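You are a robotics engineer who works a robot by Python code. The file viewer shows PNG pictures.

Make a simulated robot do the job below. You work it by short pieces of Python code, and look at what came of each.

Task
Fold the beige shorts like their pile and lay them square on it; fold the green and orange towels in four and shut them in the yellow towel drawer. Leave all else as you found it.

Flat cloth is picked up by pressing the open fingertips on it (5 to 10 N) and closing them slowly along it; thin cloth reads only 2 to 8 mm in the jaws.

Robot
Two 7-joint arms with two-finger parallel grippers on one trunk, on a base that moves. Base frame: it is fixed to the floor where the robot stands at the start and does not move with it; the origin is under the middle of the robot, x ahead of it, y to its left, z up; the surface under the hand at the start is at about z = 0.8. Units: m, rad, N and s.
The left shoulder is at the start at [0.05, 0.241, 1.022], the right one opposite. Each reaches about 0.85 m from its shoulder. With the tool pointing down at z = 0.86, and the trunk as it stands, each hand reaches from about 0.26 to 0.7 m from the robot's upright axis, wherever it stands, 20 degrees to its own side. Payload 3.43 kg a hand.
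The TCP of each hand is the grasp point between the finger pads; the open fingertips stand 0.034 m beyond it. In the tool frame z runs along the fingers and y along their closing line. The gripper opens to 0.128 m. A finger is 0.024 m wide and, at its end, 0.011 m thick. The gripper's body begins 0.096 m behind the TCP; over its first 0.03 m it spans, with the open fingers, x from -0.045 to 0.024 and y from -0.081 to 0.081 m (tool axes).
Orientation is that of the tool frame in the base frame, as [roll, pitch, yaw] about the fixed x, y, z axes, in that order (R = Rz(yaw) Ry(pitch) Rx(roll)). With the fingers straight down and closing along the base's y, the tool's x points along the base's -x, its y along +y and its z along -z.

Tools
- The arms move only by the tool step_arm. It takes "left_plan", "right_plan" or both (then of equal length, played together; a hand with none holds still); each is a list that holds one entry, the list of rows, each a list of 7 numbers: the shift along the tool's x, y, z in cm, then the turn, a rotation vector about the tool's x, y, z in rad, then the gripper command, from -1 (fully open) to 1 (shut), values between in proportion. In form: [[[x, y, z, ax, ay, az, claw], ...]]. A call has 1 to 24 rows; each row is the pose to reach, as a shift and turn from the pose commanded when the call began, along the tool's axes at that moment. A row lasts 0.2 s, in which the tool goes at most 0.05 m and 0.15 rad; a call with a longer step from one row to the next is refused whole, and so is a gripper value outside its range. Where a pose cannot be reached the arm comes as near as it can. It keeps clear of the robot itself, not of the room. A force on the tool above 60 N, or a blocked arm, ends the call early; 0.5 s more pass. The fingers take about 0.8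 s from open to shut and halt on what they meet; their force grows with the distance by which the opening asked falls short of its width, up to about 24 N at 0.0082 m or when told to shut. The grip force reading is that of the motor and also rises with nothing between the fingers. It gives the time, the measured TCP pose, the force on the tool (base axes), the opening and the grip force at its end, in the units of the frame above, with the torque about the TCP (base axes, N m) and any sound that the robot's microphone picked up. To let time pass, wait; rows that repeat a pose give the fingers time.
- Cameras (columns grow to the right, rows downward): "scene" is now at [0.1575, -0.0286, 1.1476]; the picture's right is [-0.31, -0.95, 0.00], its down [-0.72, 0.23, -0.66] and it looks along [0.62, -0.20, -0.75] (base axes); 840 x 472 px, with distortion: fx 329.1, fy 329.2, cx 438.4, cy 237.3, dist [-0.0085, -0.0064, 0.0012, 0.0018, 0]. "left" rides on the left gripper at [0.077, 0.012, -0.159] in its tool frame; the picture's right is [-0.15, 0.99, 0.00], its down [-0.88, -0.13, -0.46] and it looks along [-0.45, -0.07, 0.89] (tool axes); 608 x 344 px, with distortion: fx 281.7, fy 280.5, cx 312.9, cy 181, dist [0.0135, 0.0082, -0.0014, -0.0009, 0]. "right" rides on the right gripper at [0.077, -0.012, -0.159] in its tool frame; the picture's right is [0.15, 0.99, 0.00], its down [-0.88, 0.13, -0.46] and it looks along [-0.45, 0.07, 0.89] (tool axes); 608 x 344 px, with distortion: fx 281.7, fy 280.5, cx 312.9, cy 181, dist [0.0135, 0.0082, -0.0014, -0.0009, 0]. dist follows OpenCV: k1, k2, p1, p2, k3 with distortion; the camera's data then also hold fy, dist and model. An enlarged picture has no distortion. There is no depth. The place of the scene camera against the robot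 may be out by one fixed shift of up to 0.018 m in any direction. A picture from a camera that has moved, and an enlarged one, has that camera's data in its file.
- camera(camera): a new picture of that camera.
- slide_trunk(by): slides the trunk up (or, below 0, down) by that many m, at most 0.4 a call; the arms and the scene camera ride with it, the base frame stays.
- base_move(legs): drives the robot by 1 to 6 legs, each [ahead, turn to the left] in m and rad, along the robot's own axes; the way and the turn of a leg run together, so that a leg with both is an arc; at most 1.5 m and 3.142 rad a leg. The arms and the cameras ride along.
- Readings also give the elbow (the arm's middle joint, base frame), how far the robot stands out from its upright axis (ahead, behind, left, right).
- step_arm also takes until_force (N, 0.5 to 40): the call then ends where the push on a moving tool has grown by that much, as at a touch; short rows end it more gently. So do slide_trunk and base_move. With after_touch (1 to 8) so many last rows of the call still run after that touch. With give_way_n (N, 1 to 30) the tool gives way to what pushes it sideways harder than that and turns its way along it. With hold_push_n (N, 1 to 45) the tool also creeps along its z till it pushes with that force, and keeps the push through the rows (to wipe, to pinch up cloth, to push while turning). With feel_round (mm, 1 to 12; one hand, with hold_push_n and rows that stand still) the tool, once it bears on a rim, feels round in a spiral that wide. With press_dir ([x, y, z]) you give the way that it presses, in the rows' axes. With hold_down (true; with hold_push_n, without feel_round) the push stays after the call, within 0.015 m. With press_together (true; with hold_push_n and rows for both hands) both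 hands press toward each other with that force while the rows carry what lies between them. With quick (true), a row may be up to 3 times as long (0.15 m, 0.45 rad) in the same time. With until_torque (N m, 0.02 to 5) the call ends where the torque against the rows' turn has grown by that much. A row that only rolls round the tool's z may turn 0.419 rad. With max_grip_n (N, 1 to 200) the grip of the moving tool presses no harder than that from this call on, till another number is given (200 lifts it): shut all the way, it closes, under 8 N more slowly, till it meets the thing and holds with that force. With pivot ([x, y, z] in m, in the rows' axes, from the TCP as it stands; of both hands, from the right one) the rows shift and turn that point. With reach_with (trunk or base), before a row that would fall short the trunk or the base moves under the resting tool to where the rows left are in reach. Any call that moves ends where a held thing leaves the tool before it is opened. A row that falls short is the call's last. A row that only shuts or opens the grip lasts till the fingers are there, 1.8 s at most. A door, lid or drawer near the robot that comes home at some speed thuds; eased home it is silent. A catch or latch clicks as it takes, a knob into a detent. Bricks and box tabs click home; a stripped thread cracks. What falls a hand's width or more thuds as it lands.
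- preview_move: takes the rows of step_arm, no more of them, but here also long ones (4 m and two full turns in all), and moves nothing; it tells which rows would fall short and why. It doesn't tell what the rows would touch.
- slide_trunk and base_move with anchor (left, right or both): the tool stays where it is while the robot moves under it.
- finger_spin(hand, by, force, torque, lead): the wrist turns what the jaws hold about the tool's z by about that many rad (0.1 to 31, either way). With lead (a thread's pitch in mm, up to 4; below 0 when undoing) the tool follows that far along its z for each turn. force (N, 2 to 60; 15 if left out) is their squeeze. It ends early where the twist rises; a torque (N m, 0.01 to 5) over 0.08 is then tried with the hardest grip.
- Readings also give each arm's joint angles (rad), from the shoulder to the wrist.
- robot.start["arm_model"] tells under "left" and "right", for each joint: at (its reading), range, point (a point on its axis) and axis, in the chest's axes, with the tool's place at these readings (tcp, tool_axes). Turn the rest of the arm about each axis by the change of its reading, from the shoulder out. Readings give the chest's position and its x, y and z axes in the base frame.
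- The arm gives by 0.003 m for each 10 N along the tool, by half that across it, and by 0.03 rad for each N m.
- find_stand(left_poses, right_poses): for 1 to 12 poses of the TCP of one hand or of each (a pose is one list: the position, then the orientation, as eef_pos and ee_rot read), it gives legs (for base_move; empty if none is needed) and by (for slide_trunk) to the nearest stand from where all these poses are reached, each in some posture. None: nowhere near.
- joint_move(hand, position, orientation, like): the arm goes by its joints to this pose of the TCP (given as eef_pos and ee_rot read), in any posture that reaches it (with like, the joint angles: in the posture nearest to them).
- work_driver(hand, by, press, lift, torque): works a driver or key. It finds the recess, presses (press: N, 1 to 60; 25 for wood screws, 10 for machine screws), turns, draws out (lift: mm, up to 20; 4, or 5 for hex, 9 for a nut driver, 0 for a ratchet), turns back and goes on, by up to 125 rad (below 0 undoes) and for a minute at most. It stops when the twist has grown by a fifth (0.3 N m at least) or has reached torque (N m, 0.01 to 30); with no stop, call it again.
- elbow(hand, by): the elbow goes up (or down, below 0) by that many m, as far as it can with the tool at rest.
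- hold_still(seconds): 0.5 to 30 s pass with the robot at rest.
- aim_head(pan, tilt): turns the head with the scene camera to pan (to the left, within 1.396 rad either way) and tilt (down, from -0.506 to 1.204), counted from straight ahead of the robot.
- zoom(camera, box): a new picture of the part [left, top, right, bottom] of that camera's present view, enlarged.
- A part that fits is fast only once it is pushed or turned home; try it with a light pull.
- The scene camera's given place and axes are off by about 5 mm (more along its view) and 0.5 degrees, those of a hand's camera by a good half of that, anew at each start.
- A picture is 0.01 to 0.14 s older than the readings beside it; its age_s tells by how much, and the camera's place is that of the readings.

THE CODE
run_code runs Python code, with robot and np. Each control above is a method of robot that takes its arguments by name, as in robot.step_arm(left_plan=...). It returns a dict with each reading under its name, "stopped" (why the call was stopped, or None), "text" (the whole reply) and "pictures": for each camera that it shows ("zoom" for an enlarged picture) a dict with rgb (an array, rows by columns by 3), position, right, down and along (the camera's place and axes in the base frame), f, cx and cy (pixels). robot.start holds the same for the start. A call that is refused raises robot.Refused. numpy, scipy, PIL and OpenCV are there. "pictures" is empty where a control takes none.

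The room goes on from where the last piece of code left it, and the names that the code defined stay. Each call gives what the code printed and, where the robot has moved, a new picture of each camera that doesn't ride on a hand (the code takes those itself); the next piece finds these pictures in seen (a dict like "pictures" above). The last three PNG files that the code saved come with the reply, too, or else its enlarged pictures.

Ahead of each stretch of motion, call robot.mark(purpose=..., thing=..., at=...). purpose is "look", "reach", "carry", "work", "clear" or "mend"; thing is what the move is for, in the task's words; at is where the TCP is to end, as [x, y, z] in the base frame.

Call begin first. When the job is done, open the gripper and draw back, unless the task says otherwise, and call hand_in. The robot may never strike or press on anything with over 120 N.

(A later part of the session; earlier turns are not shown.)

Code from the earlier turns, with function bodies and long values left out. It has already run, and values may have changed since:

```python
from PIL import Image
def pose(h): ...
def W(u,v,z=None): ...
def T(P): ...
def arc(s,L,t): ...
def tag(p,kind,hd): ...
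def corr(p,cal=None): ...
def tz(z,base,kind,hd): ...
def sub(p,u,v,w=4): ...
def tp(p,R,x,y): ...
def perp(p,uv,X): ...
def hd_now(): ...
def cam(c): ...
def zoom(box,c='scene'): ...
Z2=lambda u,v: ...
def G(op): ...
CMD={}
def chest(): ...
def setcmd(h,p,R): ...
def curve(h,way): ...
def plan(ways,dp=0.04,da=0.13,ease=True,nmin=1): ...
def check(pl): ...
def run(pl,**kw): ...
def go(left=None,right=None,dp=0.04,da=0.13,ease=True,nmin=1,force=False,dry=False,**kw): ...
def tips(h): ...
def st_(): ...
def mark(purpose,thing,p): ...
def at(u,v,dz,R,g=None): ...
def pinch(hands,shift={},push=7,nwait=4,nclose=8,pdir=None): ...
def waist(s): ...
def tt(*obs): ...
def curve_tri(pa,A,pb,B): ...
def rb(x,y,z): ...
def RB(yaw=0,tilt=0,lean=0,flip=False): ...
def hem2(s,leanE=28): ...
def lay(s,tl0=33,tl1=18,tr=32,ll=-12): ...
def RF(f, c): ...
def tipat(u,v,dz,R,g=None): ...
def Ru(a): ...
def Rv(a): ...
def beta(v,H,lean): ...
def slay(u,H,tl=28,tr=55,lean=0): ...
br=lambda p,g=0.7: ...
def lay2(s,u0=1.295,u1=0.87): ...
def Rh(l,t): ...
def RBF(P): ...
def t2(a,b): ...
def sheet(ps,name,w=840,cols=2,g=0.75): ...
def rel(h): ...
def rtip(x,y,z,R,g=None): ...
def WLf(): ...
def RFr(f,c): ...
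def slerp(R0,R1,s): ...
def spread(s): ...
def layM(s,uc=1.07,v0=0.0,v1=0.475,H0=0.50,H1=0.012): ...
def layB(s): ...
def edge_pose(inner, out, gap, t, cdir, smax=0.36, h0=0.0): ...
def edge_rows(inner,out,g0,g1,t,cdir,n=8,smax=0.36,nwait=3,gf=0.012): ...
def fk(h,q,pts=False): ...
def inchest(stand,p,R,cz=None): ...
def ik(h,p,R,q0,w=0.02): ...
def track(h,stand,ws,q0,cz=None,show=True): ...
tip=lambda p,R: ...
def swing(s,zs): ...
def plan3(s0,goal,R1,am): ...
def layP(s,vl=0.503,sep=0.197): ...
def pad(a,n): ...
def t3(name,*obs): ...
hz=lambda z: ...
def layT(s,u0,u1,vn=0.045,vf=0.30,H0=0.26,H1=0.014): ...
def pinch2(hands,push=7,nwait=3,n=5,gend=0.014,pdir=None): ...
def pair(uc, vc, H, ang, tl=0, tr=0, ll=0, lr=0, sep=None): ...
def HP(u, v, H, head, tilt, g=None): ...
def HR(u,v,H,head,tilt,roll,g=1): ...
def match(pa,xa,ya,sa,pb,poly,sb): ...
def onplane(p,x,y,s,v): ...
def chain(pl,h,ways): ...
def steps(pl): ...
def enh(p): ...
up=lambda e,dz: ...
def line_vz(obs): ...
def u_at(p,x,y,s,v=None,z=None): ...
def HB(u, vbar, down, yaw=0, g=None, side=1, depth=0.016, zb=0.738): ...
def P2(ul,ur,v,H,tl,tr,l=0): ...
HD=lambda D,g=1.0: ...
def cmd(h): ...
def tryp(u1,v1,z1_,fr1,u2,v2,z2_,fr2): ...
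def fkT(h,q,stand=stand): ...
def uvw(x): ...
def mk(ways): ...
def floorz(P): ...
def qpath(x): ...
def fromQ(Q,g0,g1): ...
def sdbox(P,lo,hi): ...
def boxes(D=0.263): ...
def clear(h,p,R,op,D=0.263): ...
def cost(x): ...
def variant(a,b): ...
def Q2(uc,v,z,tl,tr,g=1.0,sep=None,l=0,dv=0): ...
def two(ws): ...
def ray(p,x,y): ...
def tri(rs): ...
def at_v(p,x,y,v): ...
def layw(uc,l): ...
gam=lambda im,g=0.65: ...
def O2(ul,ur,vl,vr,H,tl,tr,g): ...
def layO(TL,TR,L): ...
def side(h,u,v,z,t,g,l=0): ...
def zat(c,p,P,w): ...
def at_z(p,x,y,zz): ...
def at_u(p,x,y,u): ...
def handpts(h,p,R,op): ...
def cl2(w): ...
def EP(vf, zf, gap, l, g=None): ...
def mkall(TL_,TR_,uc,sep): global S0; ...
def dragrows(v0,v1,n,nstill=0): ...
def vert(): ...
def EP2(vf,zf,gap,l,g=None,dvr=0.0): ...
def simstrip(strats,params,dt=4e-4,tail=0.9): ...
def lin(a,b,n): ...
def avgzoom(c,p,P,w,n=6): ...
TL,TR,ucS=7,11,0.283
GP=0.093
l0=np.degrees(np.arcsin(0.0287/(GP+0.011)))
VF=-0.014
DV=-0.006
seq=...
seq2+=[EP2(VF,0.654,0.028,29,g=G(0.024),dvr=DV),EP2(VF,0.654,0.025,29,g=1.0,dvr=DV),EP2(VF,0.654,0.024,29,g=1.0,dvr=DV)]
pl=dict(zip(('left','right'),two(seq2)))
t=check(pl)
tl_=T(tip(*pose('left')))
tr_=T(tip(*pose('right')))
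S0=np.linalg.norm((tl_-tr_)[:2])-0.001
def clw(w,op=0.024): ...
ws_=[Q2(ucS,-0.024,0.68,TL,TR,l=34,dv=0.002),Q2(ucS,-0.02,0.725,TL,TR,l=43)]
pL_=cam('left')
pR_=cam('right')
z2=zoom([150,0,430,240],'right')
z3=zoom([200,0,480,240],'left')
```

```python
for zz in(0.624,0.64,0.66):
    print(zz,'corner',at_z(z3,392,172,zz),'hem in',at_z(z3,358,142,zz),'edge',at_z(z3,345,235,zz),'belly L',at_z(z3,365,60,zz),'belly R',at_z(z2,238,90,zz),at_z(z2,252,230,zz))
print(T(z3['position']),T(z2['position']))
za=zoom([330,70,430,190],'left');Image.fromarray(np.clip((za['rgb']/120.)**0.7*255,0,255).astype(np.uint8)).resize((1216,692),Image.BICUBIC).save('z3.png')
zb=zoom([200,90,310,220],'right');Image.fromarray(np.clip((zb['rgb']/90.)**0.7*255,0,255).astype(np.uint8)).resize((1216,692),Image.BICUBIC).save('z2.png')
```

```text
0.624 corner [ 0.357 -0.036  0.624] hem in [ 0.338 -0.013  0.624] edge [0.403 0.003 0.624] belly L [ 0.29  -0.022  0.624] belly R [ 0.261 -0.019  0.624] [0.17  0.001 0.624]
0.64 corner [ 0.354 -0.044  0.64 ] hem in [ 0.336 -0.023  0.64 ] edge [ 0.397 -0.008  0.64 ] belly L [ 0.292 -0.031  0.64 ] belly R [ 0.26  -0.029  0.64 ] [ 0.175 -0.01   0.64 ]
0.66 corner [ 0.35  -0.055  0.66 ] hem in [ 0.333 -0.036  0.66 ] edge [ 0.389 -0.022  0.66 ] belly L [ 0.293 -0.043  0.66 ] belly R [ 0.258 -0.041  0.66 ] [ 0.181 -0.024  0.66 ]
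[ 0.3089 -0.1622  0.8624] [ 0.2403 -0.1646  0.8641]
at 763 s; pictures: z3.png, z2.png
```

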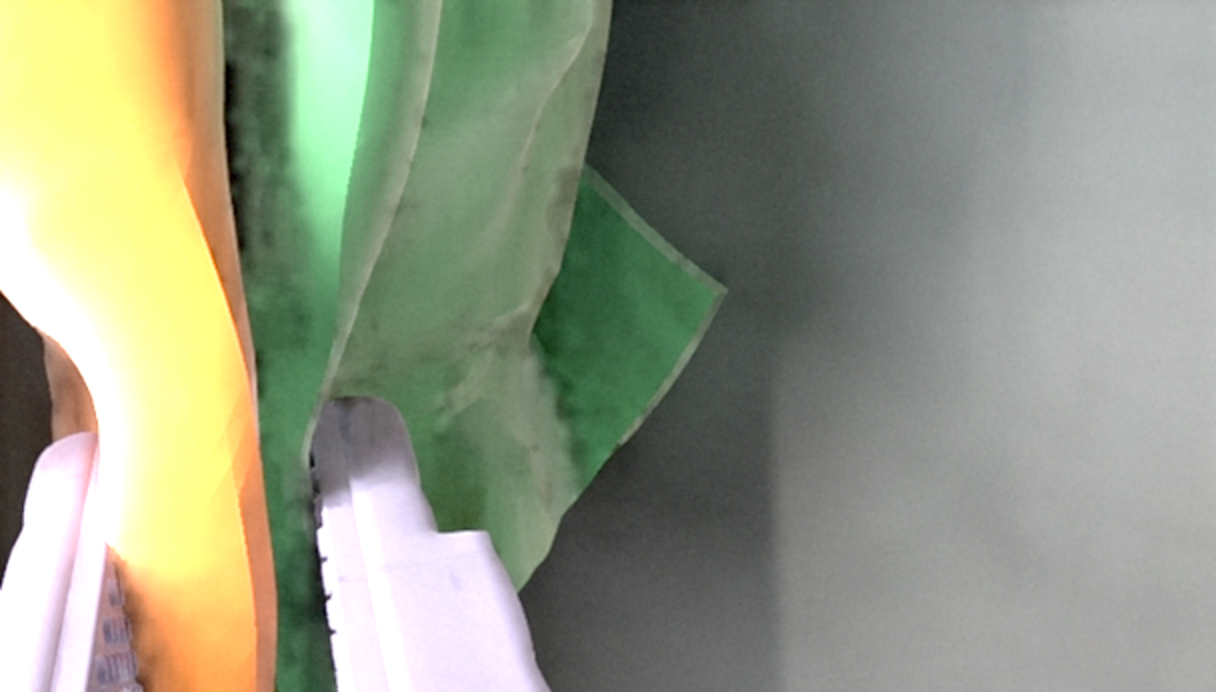

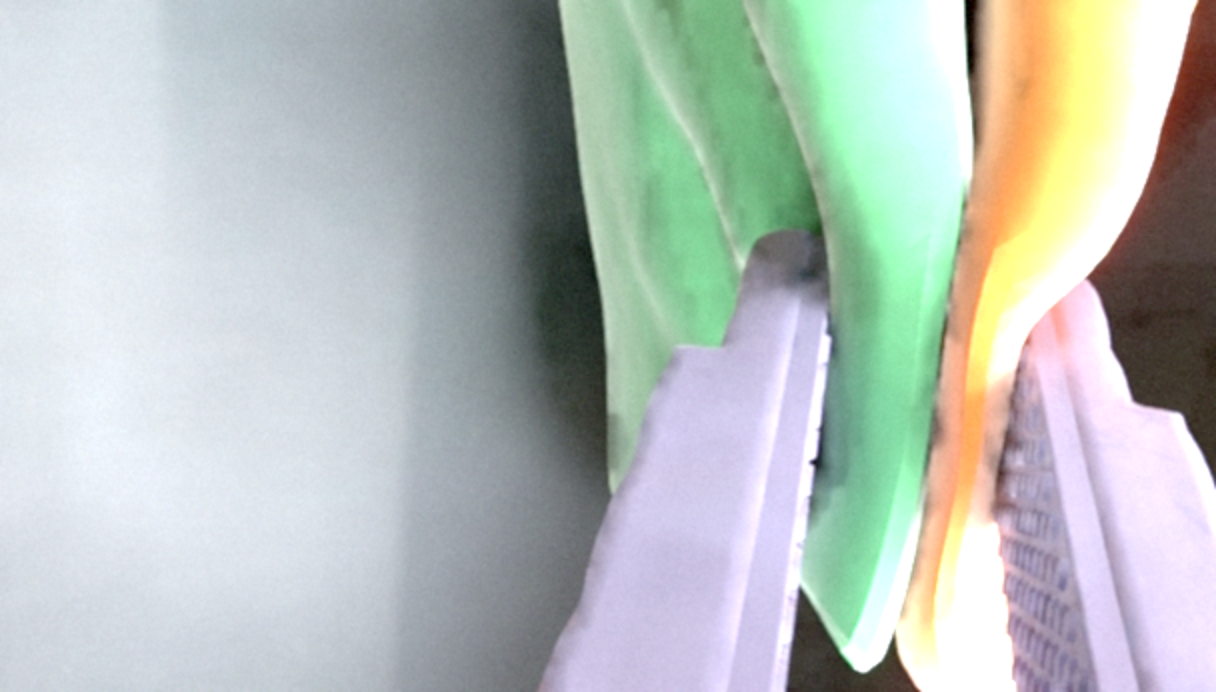

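```python
def tilted(v,zr,dz,l,rot):
    sep=np.sqrt(S0**2-dz**2)
    a=Q2(ucS+(sep-S0)/2,v,zr+dz,TL-rot,TR+rot,l=l,sep=sep)[0];b=Q2(ucS+(sep-S0)/2,v,zr,TL-rot,TR+rot,l=l,sep=sep)[1];return a,b
done=False
for L,rot in((42,8),(40,8),(42,4),(38,8),(38,4),(36,4),(38,0)):
    ws_=[tilted(-0.029,0.726,0.016,(43+L)/2,rot/2),tilted(-0.04,0.727,0.035,L,rot)]
    t=check(plan(dict(zip(('left','right'),two(ws_))),0.012,0.06));print(L,rot,t[:120],clw(ws_[0]),clw(ws_[1]))
    if 'every row' in t: done=True;break
if done:
    mark('mend','green towel',ws_[-1][0][0])
    go(*two(ws_),dp=0.012,da=0.06);st_()
    pL_=cam('left');pR_=cam('right');Image.fromarray(gam(np.vstack([pL_['rgb'],pR_['rgb']]),0.6)).save('h.png')
    z2=zoom([150,0,430,240],'right');Image.fromarray(gam(z2['rgb'],0.5)).save('z2.png')
    z3=zoom([220,0,500,240],'left');Image.fromarray(gam(z3['rgb'],0.55)).save('z3.png')
```

```text
42 8 every row is in reach {'panel': 0.023, 'table': 0.017, 'wr': 0.038, 'floor': 0.088} {'panel': 0.016, 'table': 0.023, 'wr': 0.028, 'floor': 0.088}
t 766.8 stand [ 0.4396 -0.4034  0.0014] chest z 1.2137
  left tip [ 0.3568 -0.038   0.7589] F [-0.9, -2.8, -1.3] open 0.0211 ff 23.9 q [1.121, -0.218, -2.126, 1.679, -2.677, 1.653, 0.63]
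  right tip [ 0.1927 -0.0368  0.7235] F [-0.6, 1.9, 0.4] open 0.0227 ff 24.0 q [-0.641, 0.564, -0.056, 2.094, -2.559, 0.578, -1.482]
at 767 s; pictures: scene, h.png, z2.png, z3.png
```

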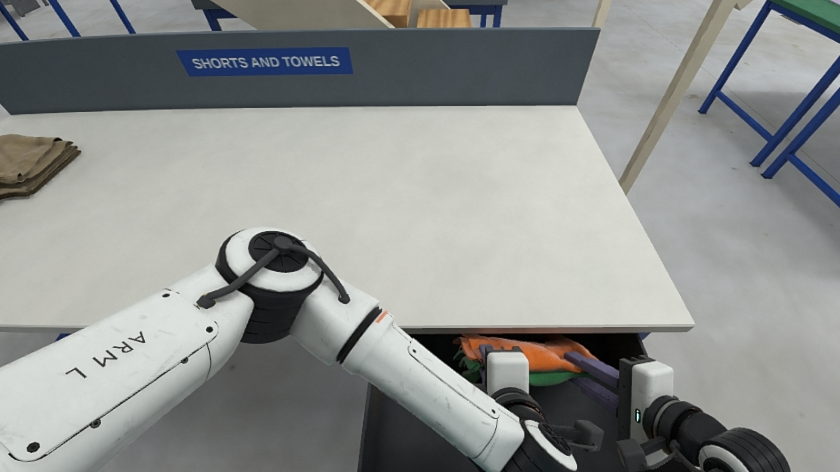

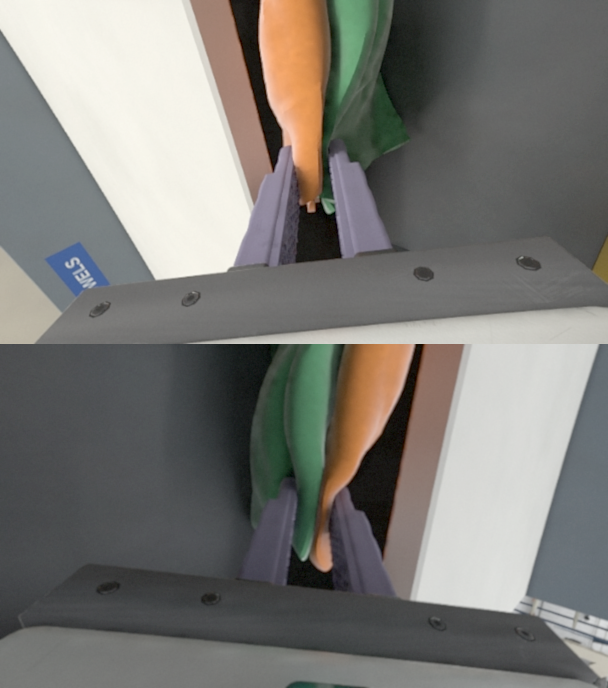

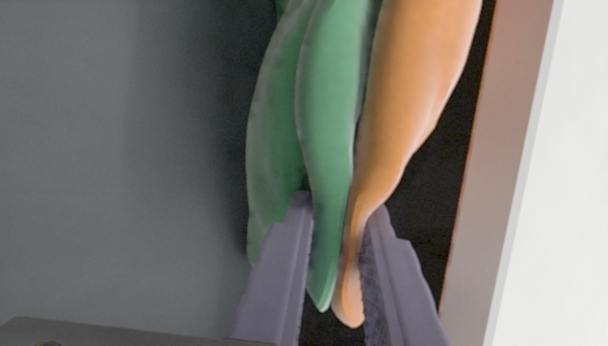

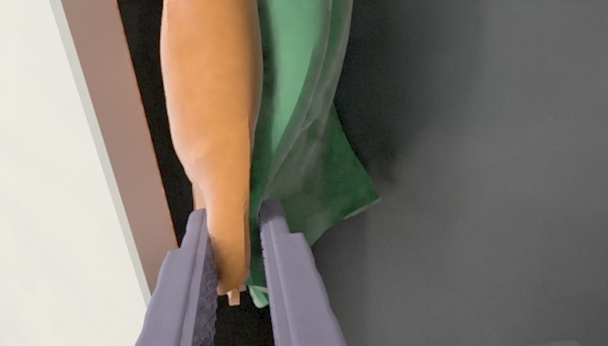

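```python
for zz in(0.624,0.64,0.655,0.67):
    print(zz,'corner',at_z(z3,381,200,zz),'hem mid',at_z(z3,350,148,zz),'hem in',at_z(z3,333,105,zz),'edge',at_z(z3,330,228,zz),'R view',at_z(z2,277,8,zz),'R corner',at_z(z2,248,255,zz))
print(T(tip(*pose('left'))),T(z3['position']))
za=zoom([330,50,440,190],'left');Image.fromarray(np.clip((za['rgb']/120.)**0.7*255,0,255).astype(np.uint8)).resize((1216,692),Image.BICUBIC).save('z3.png')
z1=zoom([440,320,600,410]);Image.fromarray(gam(z1['rgb'],0.55)).save('z1.png')
pR2=cam('right');Image.fromarray(gam(pR2['rgb'],0.5)).resize((1216,688),Image.BICUBIC).save('z2.png')
```

```text
0.624 corner [ 0.396 -0.053  0.624] hem mid [ 0.359 -0.03   0.624] hem in [ 0.328 -0.017  0.624] edge [ 0.426 -0.01   0.624] R view [ 0.33  -0.017  0.624] R corner [ 0.164 -0.019  0.624]
0.64 corner [ 0.389 -0.06   0.64 ] hem mid [ 0.354 -0.038  0.64 ] hem in [ 0.325 -0.026  0.64 ] edge [ 0.417 -0.02   0.64 ] R view [ 0.323 -0.028  0.64 ] R corner [ 0.167 -0.03   0.64 ]
0.655 corner [ 0.382 -0.067  0.655] hem mid [ 0.349 -0.046  0.655] hem in [ 0.323 -0.035  0.655] edge [ 0.409 -0.029  0.655] R view [ 0.316 -0.039  0.655] R corner [ 0.17  -0.04   0.655]
0.67 corner [ 0.376 -0.074  0.67 ] hem mid [ 0.345 -0.054  0.67 ] hem in [ 0.32  -0.044  0.67 ] edge [ 0.401 -0.038  0.67 ] R view [ 0.308 -0.049  0.67 ] R corner [ 0.173 -0.051  0.67 ]
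[ 0.3586 -0.038   0.7589] [ 0.2777 -0.1732  0.8946]
at 771 s; pictures: z3.png, z1.png, z2.png
```

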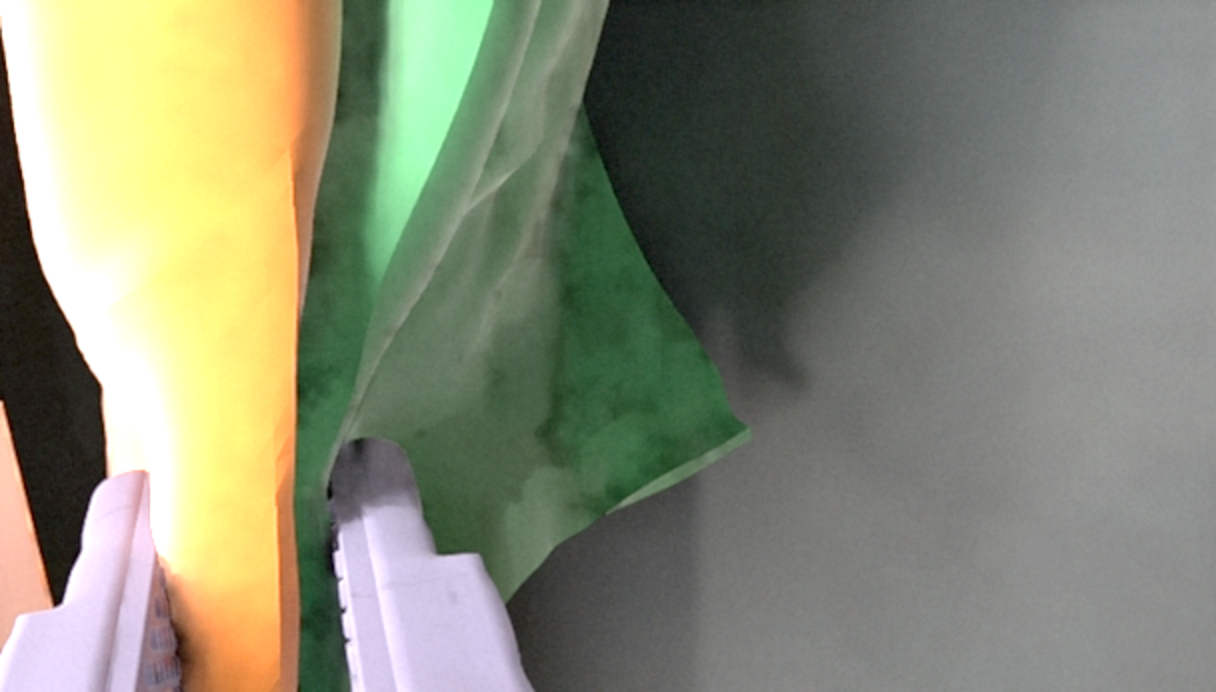

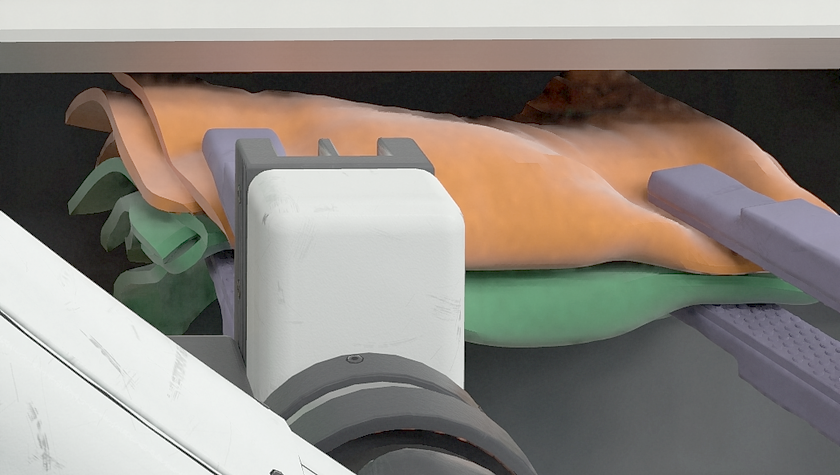

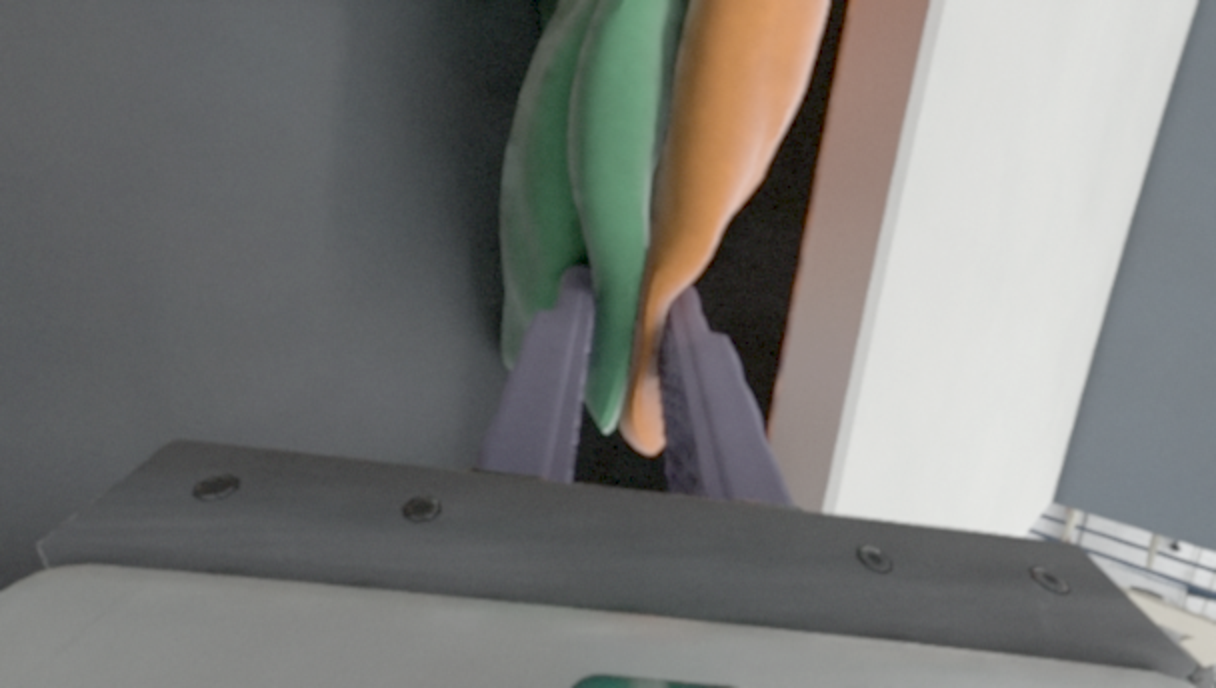

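```python
k=za['rgb'].shape[1]/1216
print('shadow',at_z(za,803*k,385*k,0.62),'table edge shadow',at_z(za,697*k,600*k,0.62))
for zz in(0.63,0.64,0.65,0.66,0.67): print(zz,at_z(za,750*k,432*k,zz))
def tilt2(uc,v,zr,dz,l,rot):
    sep=np.sqrt(S0**2-dz**2)
    a=Q2(uc+(sep-S0)/2,v,zr+dz,TL-rot,TR+rot,l=l,sep=sep)[0];b=Q2(uc+(sep-S0)/2,v,zr,TL-rot,TR+rot,l=l,sep=sep)[1];return a,b
cands={'a':[(0.303,-0.037,0.722,0.035,42,8),(0.323,-0.035,0.717,0.035,42,8),(0.323,-0.035,0.712,0.035,42,8),(0.292,-0.09,0.702,0.008,27,3),(0.286,-0.098,0.70,0.0,24,0),(0.286,-0.098,0.70,0.0,24,0)]}
for k_,rows in cands.items():
    seq=[tilt2(*r_) for r_ in rows];pl=dict(zip(('left','right'),two(seq)));print(check(pl),steps(pl))
    for w in seq: print(clw(w))
```

```text
shadow [ 0.383 -0.064  0.62 ] table edge shadow [ 0.439 -0.04   0.62 ]
0.63 [ 0.391 -0.057  0.63 ]
0.64 [ 0.387 -0.061  0.64 ]
0.65 [ 0.382 -0.066  0.65 ]
0.66 [ 0.378 -0.07   0.66 ]
0.67 [ 0.374 -0.074  0.67 ]
every row is in reach {'left': (np.float64(0.062), 0.275), 'right': (np.float64(0.056), 0.289)}
{'panel': 0.015, 'table': 0.02, 'wr': 0.044, 'floor': 0.083}
{'panel': 0.013, 'table': 0.018, 'wr': 0.06, 'floor': 0.078}
{'panel': 0.009, 'table': 0.019, 'wr': 0.059, 'floor': 0.073}
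{'panel': 0.002, 'table': 0.083, 'wr': 0.054, 'floor': 0.069}
{'panel': 0.011, 'table': 0.085, 'wr': 0.057, 'floor': 0.068}
{'panel': 0.011, 'table': 0.085, 'wr': 0.057, 'floor': 0.068}
at 773 s; pictures: scene
```

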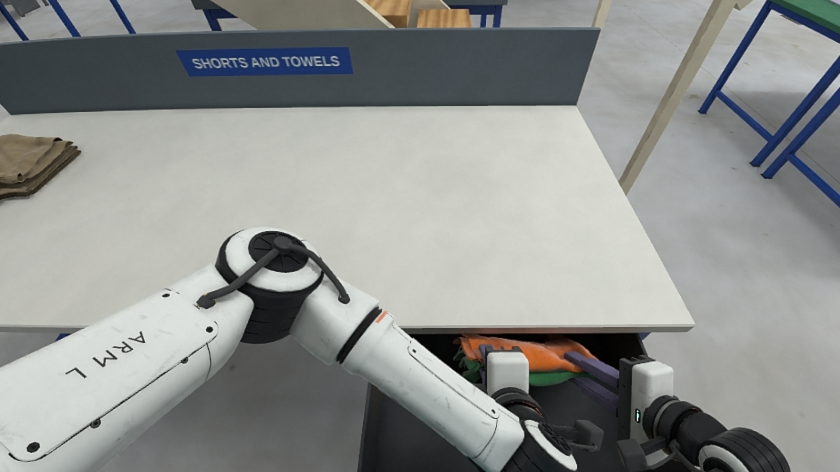

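```python
rows=[(0.298,-0.038,0.724,0.034,42,8),(0.313,-0.036,0.72,0.033,42,7.5),(0.323,-0.034,0.717,0.032,42,7),(0.323,-0.034,0.716,0.031,42,7),(0.289,-0.096,0.708,0.004,21,1),(0.284,-0.102,0.702,0.0,19,0),(0.284,-0.102,0.702,0.0,19,0)]
seq=[tilt2(*r_) for r_ in rows];pl=dict(zip(('left','right'),two(seq)));t=check(pl);print(t,steps(pl))
cs=[clw(w) for w in seq];print([(c['panel'],c['table'],c['wr']) for c in cs])
if 'every row' in t and min(c['panel'] for c in cs)>=0.012:
    mark('mend','green towel',seq[-1][0][0]);r=run(pl,quick=True);st_()
    pL_=cam('left');pR_=cam('right');Image.fromarray(gam(np.vstack([pL_['rgb'],pR_['rgb']]),0.6)).save('h.png')
    z2=zoom([170,0,450,260],'right');Image.fromarray(gam(z2['rgb'],0.5)).save('z2.png')
    z3=zoom([180,0,460,260],'left');Image.fromarray(gam(z3['rgb'],0.55)).save('z3.png')
```

```text
every row is in reach {'left': (np.float64(0.065), 0.379), 'right': (np.float64(0.06), 0.396)}
[(0.015, 0.021, 0.04), (0.014, 0.019, 0.054), (0.014, 0.018, 0.063), (0.013, 0.018, 0.063), (0.024, 0.08, 0.061), (0.024, 0.077, 0.059), (0.024, 0.077, 0.059)]
t 778.2 stand [ 0.4396 -0.4034  0.0014] chest z 1.2139
  left tip [ 0.3719 -0.0997  0.6991] F [0.2, -2.3, -0.6] open 0.0203 ff 24.0 q [1.084, -0.035, -2.077, 1.752, -2.539, 1.3, 0.534]
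  right tip [ 0.1933 -0.1003  0.6994] F [-0.6, 1.2, 0.0] open 0.0221 ff 23.8 q [-0.51, 0.627, -0.187, 2.203, -2.707, 1.134, -1.121]
at 779 s; pictures: scene, h.png, z2.png, z3.png
```

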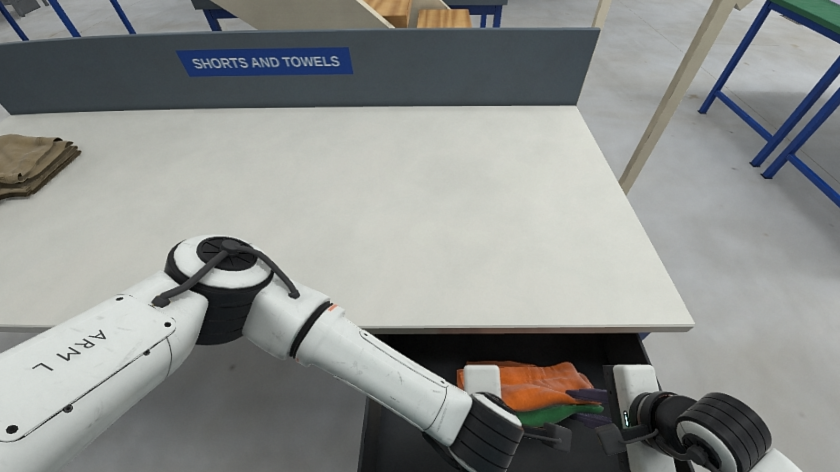

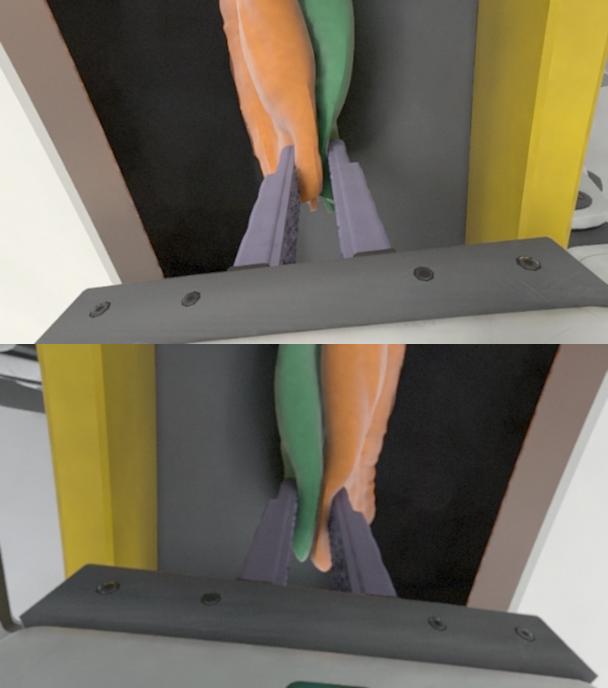

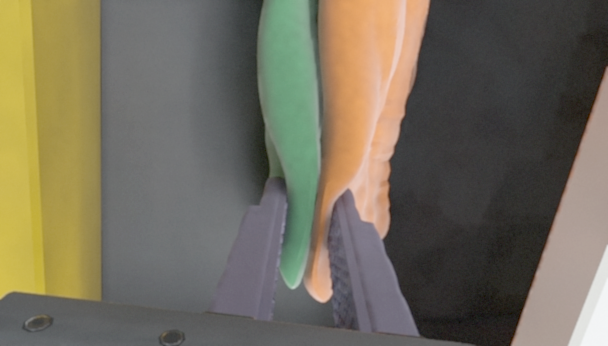

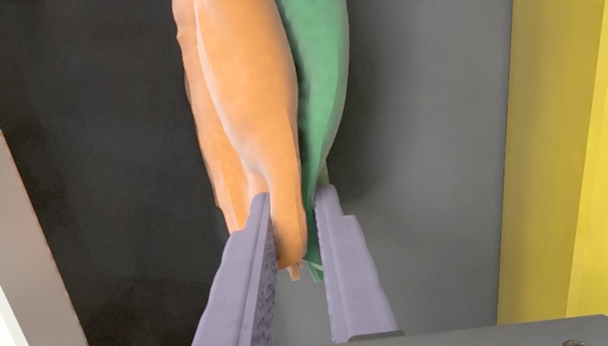

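```python
print('left sight line',at_z(z3,329,180,0.622),at_z(z3,333,150,0.622),at_z(z3,345,100,0.622),at_z(z3,357,225,0.622))
print('right sight line',at_z(z2,268,170,0.622),at_z(z2,262,120,0.622))
za=zoom([290,70,400,200],'left');Image.fromarray(np.clip((za['rgb']/120.)**0.7*255,0,255).astype(np.uint8)).resize((1216,692),Image.BICUBIC).save('z3.png')
z1=zoom([430,345,630,455]);Image.fromarray(gam(z1['rgb'],0.55)).save('z1.png')
```

```text
left sight line [ 0.368 -0.097  0.622] [ 0.347 -0.103  0.622] [ 0.315 -0.115  0.622] [ 0.404 -0.115  0.622]
right sight line [ 0.209 -0.101  0.622] [ 0.243 -0.109  0.622]
at 781 s; pictures: z3.png, z1.png
```

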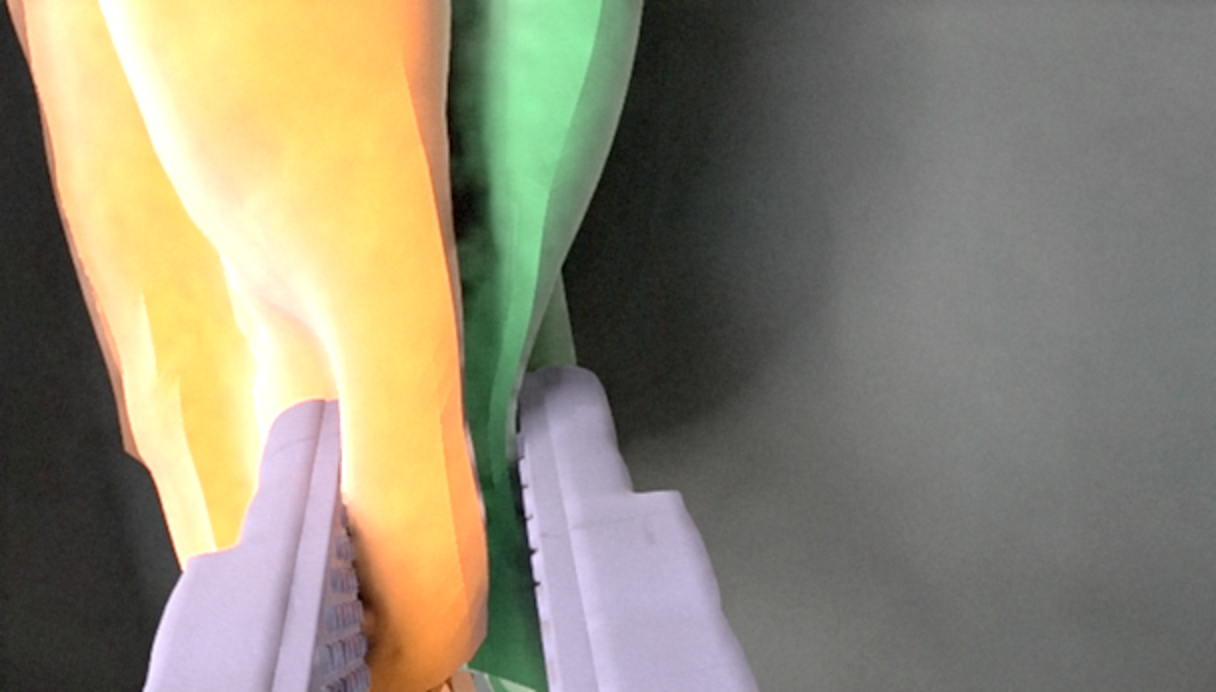

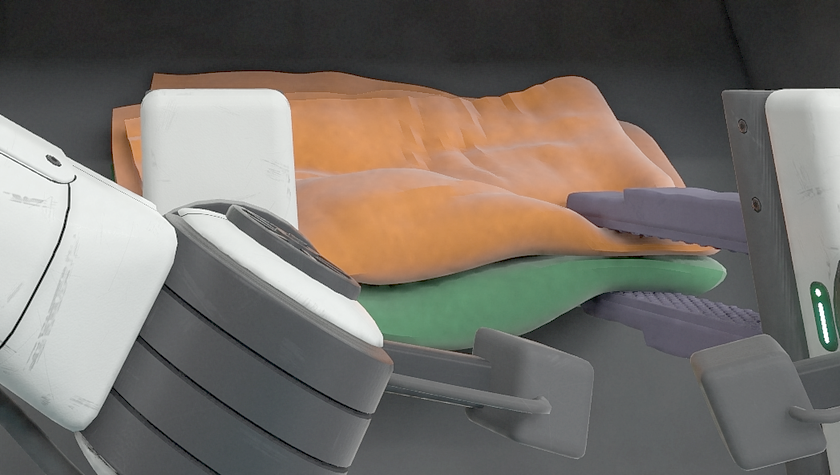

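```python
ucS=0.284
ws_=[Q2(ucS,-0.097,0.724,TL,TR,l=28)]
print(clw(ws_[0]));mark('look','green towel',ws_[-1][0][0])
go(*two(ws_),dp=0.01,da=0.05);st_()
pL_=cam('left');pR_=cam('right')
z2=zoom([170,0,450,260],'right');Image.fromarray(gam(z2['rgb'],0.5)).save('z2.png')
z3=zoom([180,0,460,260],'left');Image.fromarray(gam(z3['rgb'],0.55)).save('z3.png')
za=zoom([290,60,410,200],'left');Image.fromarray(np.clip((za['rgb']/120.)**0.7*255,0,255).astype(np.uint8)).resize((1216,692),Image.BICUBIC).save('za.png')
```

```text
{'panel': 0.026, 'table': 0.084, 'wr': 0.062, 'floor': 0.091}
t 782.4 stand [ 0.4396 -0.4034  0.0014] chest z 1.2139
  left tip [ 0.3715 -0.0949  0.72  ] F [-0.7, -3.2, -1.1] open 0.0205 ff 24.0 q [1.087, -0.075, -2.122, 1.817, -2.67, 1.44, 0.637]
  right tip [ 0.1936 -0.0952  0.7207] F [-0.4, 2.3, -0.2] open 0.0221 ff 23.9 q [-0.641, 0.618, -0.14, 2.278, -2.812, 0.976, -1.117]
at 783 s; pictures: scene, z2.png, z3.png, za.png
```

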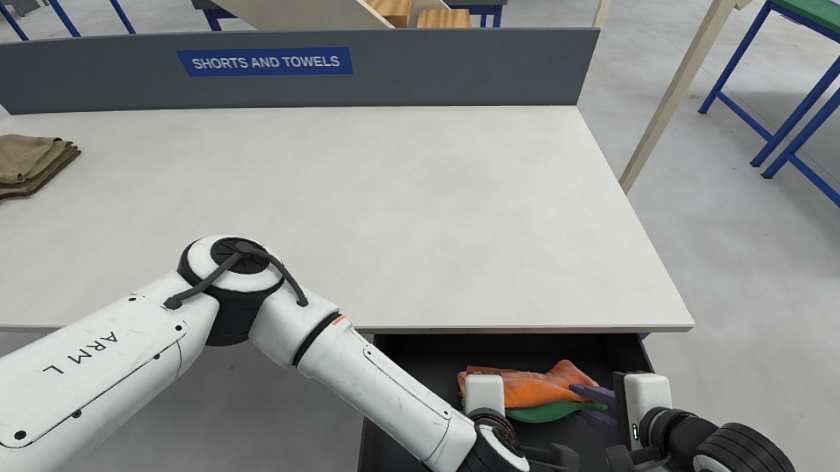

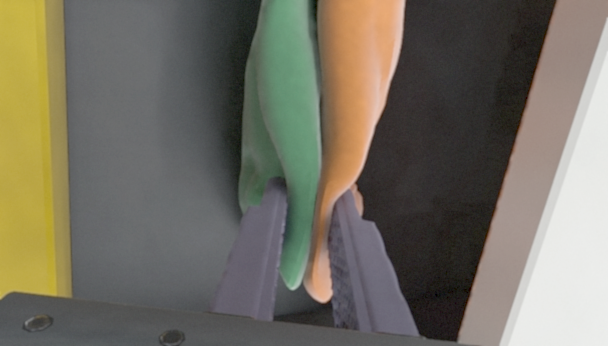

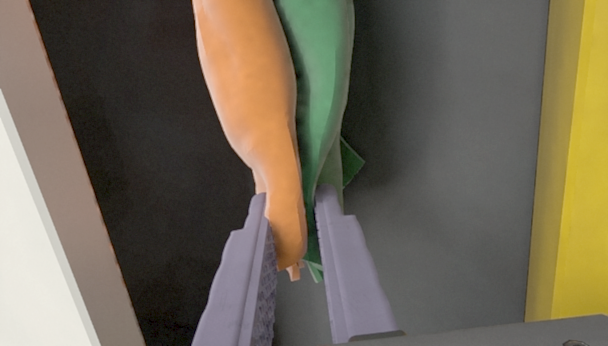

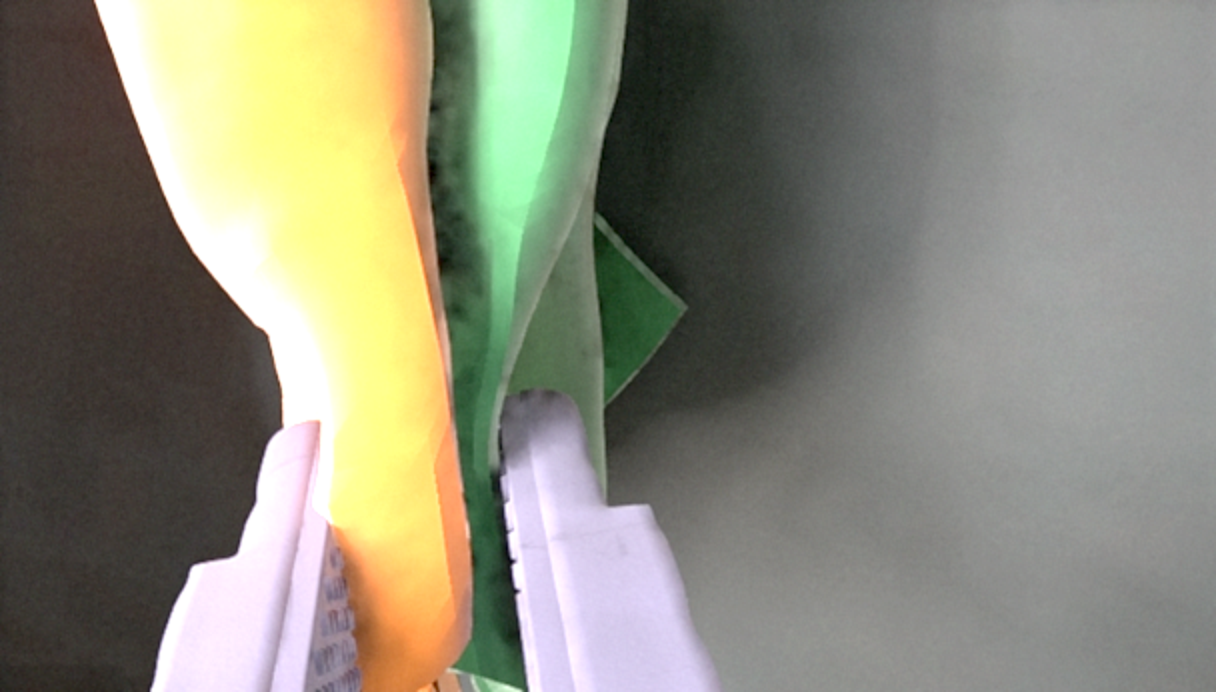

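```python
ws_=[Q2(ucS,-0.098,0.79,TL,TR,l=17),Q2(ucS,-0.08,0.86,TL,TR,l=5),Q2(ucS,-0.03,0.878,TL,TR,l=-4),Q2(ucS,0.025,0.872,TL,TR,l=-15),Q2(ucS,0.062,0.85,TL,TR,l=-24)]
for w in ws_: print(clw(w))
mark('mend','green towel',ws_[-1][1][0])
go(*two(ws_),dp=0.024,da=0.09);st_()
pL_=cam('left');pR_=cam('right');Image.fromarray(gam(np.vstack([pL_['rgb'],pR_['rgb']]),0.9)).save('h.png')
z1=zoom([430,240,660,370]);Image.fromarray(gam(z1['rgb'],0.85)).save('z1.png')
```

```text
{'panel': 0.09, 'table': 0.075, 'wr': 0.111, 'floor': 0.161}
{'panel': 0.14, 'table': 0.083, 'wr': 0.145, 'floor': 0.236}
{'panel': 0.193, 'table': 0.075, 'wr': 0.158, 'floor': 0.254}
{'panel': 0.239, 'table': 0.065, 'wr': 0.15, 'floor': 0.244}
{'panel': 0.266, 'table': 0.039, 'wr': 0.134, 'floor': 0.218}
PREVIEW left hand would fall short: row 14 (row 14: the arm would meet the robot's body; short by 0.005 m and 0.017 rad; the last pose is in reach with the trunk moved by -0.05 m; with reach_with the robot looks for a place from which the rows are in reach)
Traceback (most recent call last):
  File "code334", line 4, in <module>
    go(*two(ws_),dp=0.024,da=0.09);st_()
    ~~^^^^^^^^^^^^^^^^^^^^^^^^^^^^
  File "code21", line 57, in go
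    if not force: raise RuntimeError('not in reach')
                  ^^^^^^^^^^^^^^^^^^^^^^^^^^^^^^^^^^
RuntimeError: not in reach
at 783 s; pictures: scene
```

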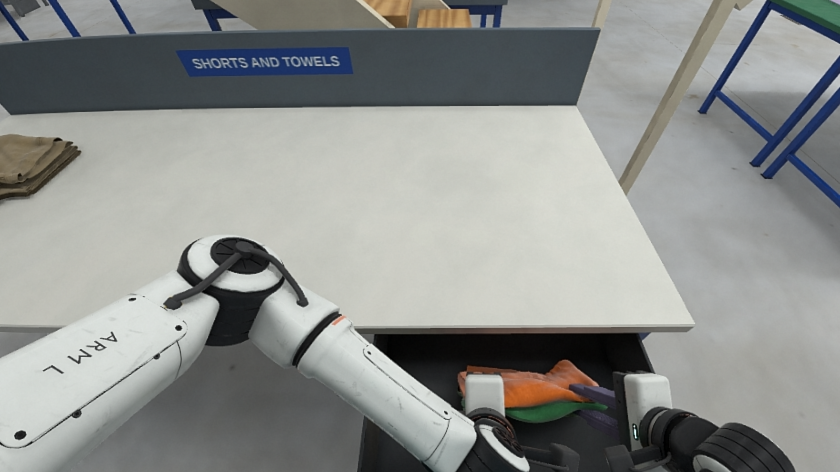

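```python
ws_=[Q2(ucS,-0.098,0.78,TL,TR,l=17),Q2(ucS,-0.075,0.835,TL,TR,l=5),Q2(ucS,-0.03,0.851,TL,TR,l=-5),Q2(ucS,0.02,0.852,TL+1,TR-1,l=-14),Q2(ucS,0.057,0.847,TL+2,TR-2,l=-19)]
for w in ws_: print(clw(w))
mark('mend','green towel',ws_[-1][1][0])
go(*two(ws_),dp=0.022,da=0.09);st_()
pL_=cam('left');pR_=cam('right');Image.fromarray(gam(np.vstack([pL_['rgb'],pR_['rgb']]),0.9)).save('h.png')
z1=zoom([430,240,660,370]);Image.fromarray(gam(z1['rgb'],0.85)).save('z1.png')
```

```text
{'panel': 0.086, 'table': 0.075, 'wr': 0.109, 'floor': 0.151}
{'panel': 0.13, 'table': 0.063, 'wr': 0.13, 'floor': 0.211}
{'panel': 0.178, 'table': 0.048, 'wr': 0.139, 'floor': 0.227}
{'panel': 0.226, 'table': 0.045, 'wr': 0.137, 'floor': 0.224}
{'panel': 0.259, 'table': 0.038, 'wr': 0.133, 'floor': 0.218}
t 786.5 stand [ 0.4396 -0.4034  0.0014] chest z 1.2137
  left tip [0.3741 0.0593 0.8427] F [-0.9, -1.4, -0.5] open 0.0203 ff 24.0 q [1.309, -0.134, -1.496, 0.747, -1.482, 1.548, -0.679]
  right tip [0.194  0.0571 0.8449] F [0.5, 0.1, 0.6] open 0.022 ff 23.9 q [0.991, 0.623, -0.956, 1.3, -1.775, 1.866, -0.974]
at 787 s; pictures: scene, h.png, z1.png
```

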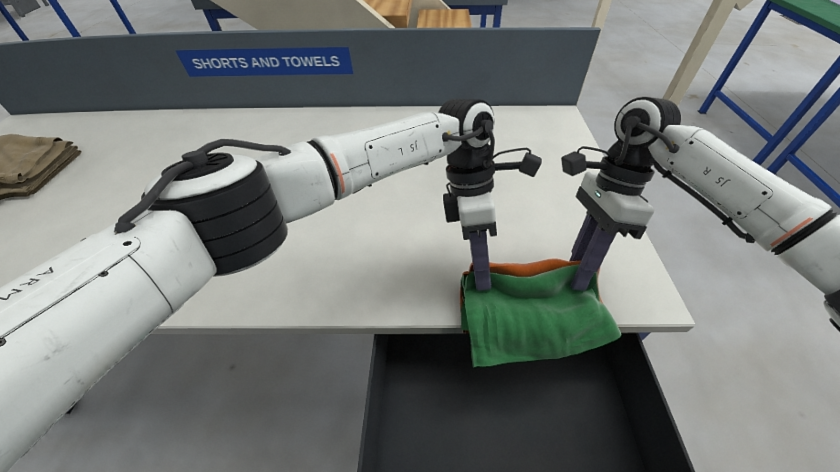

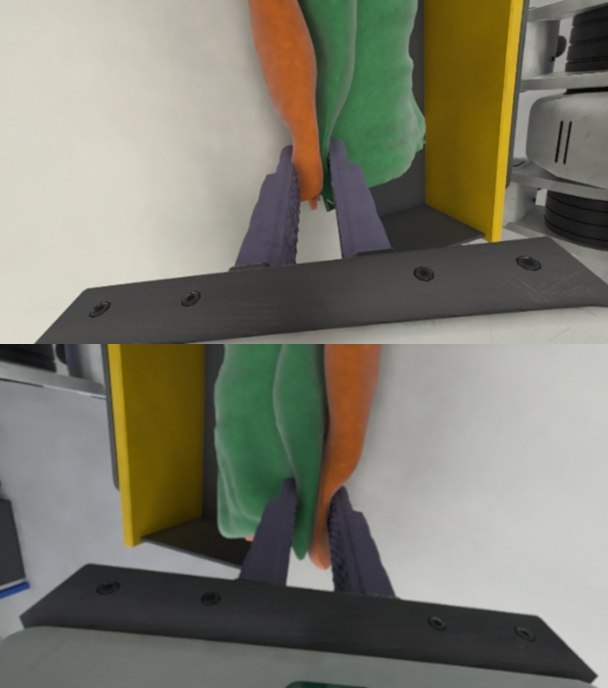

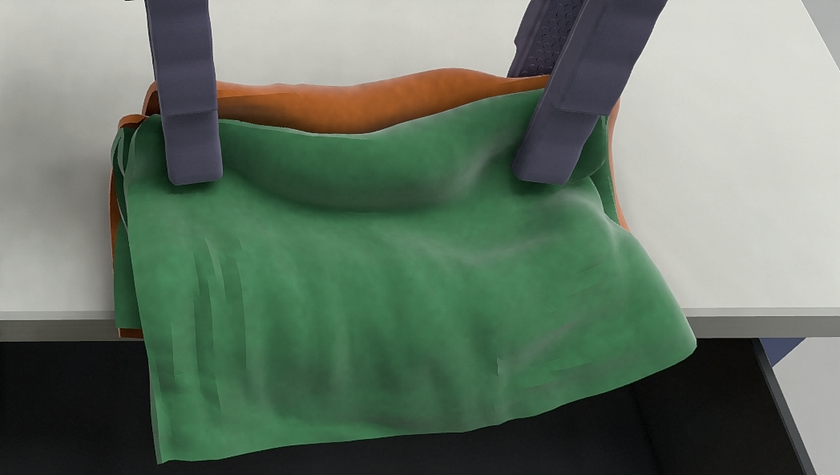

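```python
def tr_(nm,*obs):
    X,e=tri(list(obs));print(nm,T(X).round(3),np.round(e,4))
tr_('green top-left corner',(z1,160,463),(pL_,425,146))
tr_('green top-right corner',(z1,696,348),(pR_,220,191))
for zz in(0.80,0.81,0.82):
    print(zz,'other half L',at_z(z1,117,329,zz),'orange L',at_z(z1,119,338,zz),'mid hem',at_z(z1,430,432,zz))
print(T(tip(*pose('left'))),T(tip(*pose('right'))))
za=zoom([445,255,525,375]);Image.fromarray(gam(za['rgb'],0.75)).save('za.png')
zb=zoom([560,255,640,365]);Image.fromarray(gam(zb['rgb'],0.75)).save('zb.png')
```

```text
green top-left corner [ 0.389 -0.069  0.802] [0.0014 0.0014]
green top-right corner [ 0.15  -0.029  0.827] [0.0037 0.0037]
0.8 other half L [ 0.406 -0.006  0.8  ] orange L [ 0.405 -0.011  0.8  ] mid hem [ 0.27  -0.055  0.8  ]
0.81 other half L [ 0.407 -0.011  0.81 ] orange L [ 0.406 -0.015  0.81 ] mid hem [ 0.273 -0.059  0.81 ]
0.82 other half L [ 0.407 -0.015  0.82 ] orange L [ 0.407 -0.02   0.82 ] mid hem [ 0.277 -0.063  0.82 ]
[0.3631 0.0599 0.8442] [0.2055 0.0577 0.8466]
at 790 s; pictures: za.png, zb.png
```

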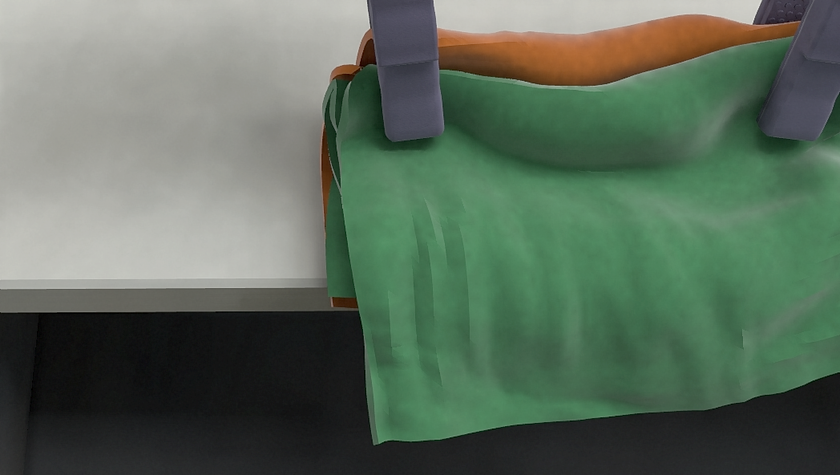

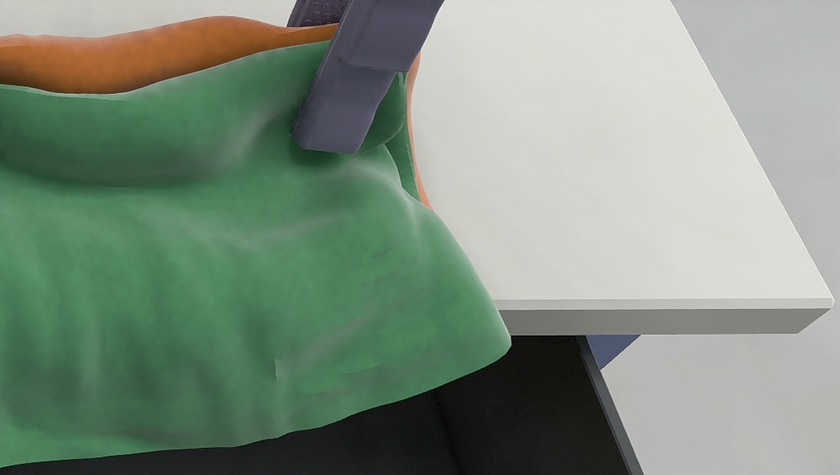

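```python
g50=G(0.05);a_,b_=TL+2,TR-2
seq=[Q2(ucS,0.06,0.845,a_,b_,g=G(0.035),l=-19),Q2(ucS,0.064,0.844,a_,b_,g=g50,l=-18),Q2(ucS,0.07,0.844,a_,b_,g=g50,l=-16),Q2(ucS,0.084,0.844,a_,b_,g=g50,l=-13),Q2(ucS,0.10,0.845,a_,b_,g=g50,l=-9),Q2(ucS,0.114,0.85,a_,b_,g=g50,l=-6),
     Q2(ucS,0.118,0.87,a_+3,b_+3,g=g50,l=-4),Q2(ucS,0.11,0.888,a_+9,b_+9,g=G(0.06),l=-2,sep=0.19)]
pl=dict(zip(('left','right'),two(seq)))
chain(pl,'left',[(side('left',0.44,0.07,0.885,40,G(0.1)),4),(side('left',0.50,0.04,0.85,60,G(0.125)),4)])
chain(pl,'right',[(side('right',0.125,0.07,0.885,40,G(0.1)),4),(side('right',0.06,0.04,0.85,60,G(0.125)),4)])
print([round(float(min(min(clear(h,*pl[h][i][:2],max(0.018,0.064*(1-pl[h][i][2]))).values()) for h in pl)),3) for i in range(len(pl['left']))])
t=check(pl);print(t,steps(pl))
if 'every row' in t:
    mark('mend','green towel',pl['left'][-1][0]);run(pl);st_()
    pL_=cam('left');pR_=cam('right');Image.fromarray(gam(np.vstack([pL_['rgb'],pR_['rgb']]),0.9)).save('h.png')
    z3=zat('left',pL_,W(0.40,0.035,0.812),130);Image.fromarray(gam(z3['rgb'],0.75)).resize((1216,692),Image.BICUBIC).save('z3.png')
    z2=zat('right',pR_,W(0.165,0.04,0.812),130);Image.fromarray(gam(z2['rgb'],0.65)).resize((1216,692),Image.BICUBIC).save('z2.png')
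```

```text
[0.035, 0.032, 0.033, 0.035, 0.038, 0.045, 0.066, 0.084, 0.082, 0.08, 0.079, 0.078, 0.068, 0.059, 0.049, 0.04]
every row is in reach {'left': (np.float64(0.028), 0.11), 'right': (np.float64(0.028), 0.11)}
t 797.1 stand [ 0.4396 -0.4034  0.0014] chest z 1.2138
  left tip [0.507  0.042  0.8383] F [1.4, -4.2, -1.0] open 0.1249 ff 0.1 q [0.724, 0.838, -1.108, 1.583, -1.066, 0.894, -1.391]
  right tip [0.0544 0.0409 0.8395] F [0.0, 2.6, -0.3] open 0.1249 ff 0.1 q [0.698, 0.932, -0.665, 0.682, -1.04, 1.772, -2.03]
at 797 s; pictures: scene, h.png, z3.png, z2.png
```

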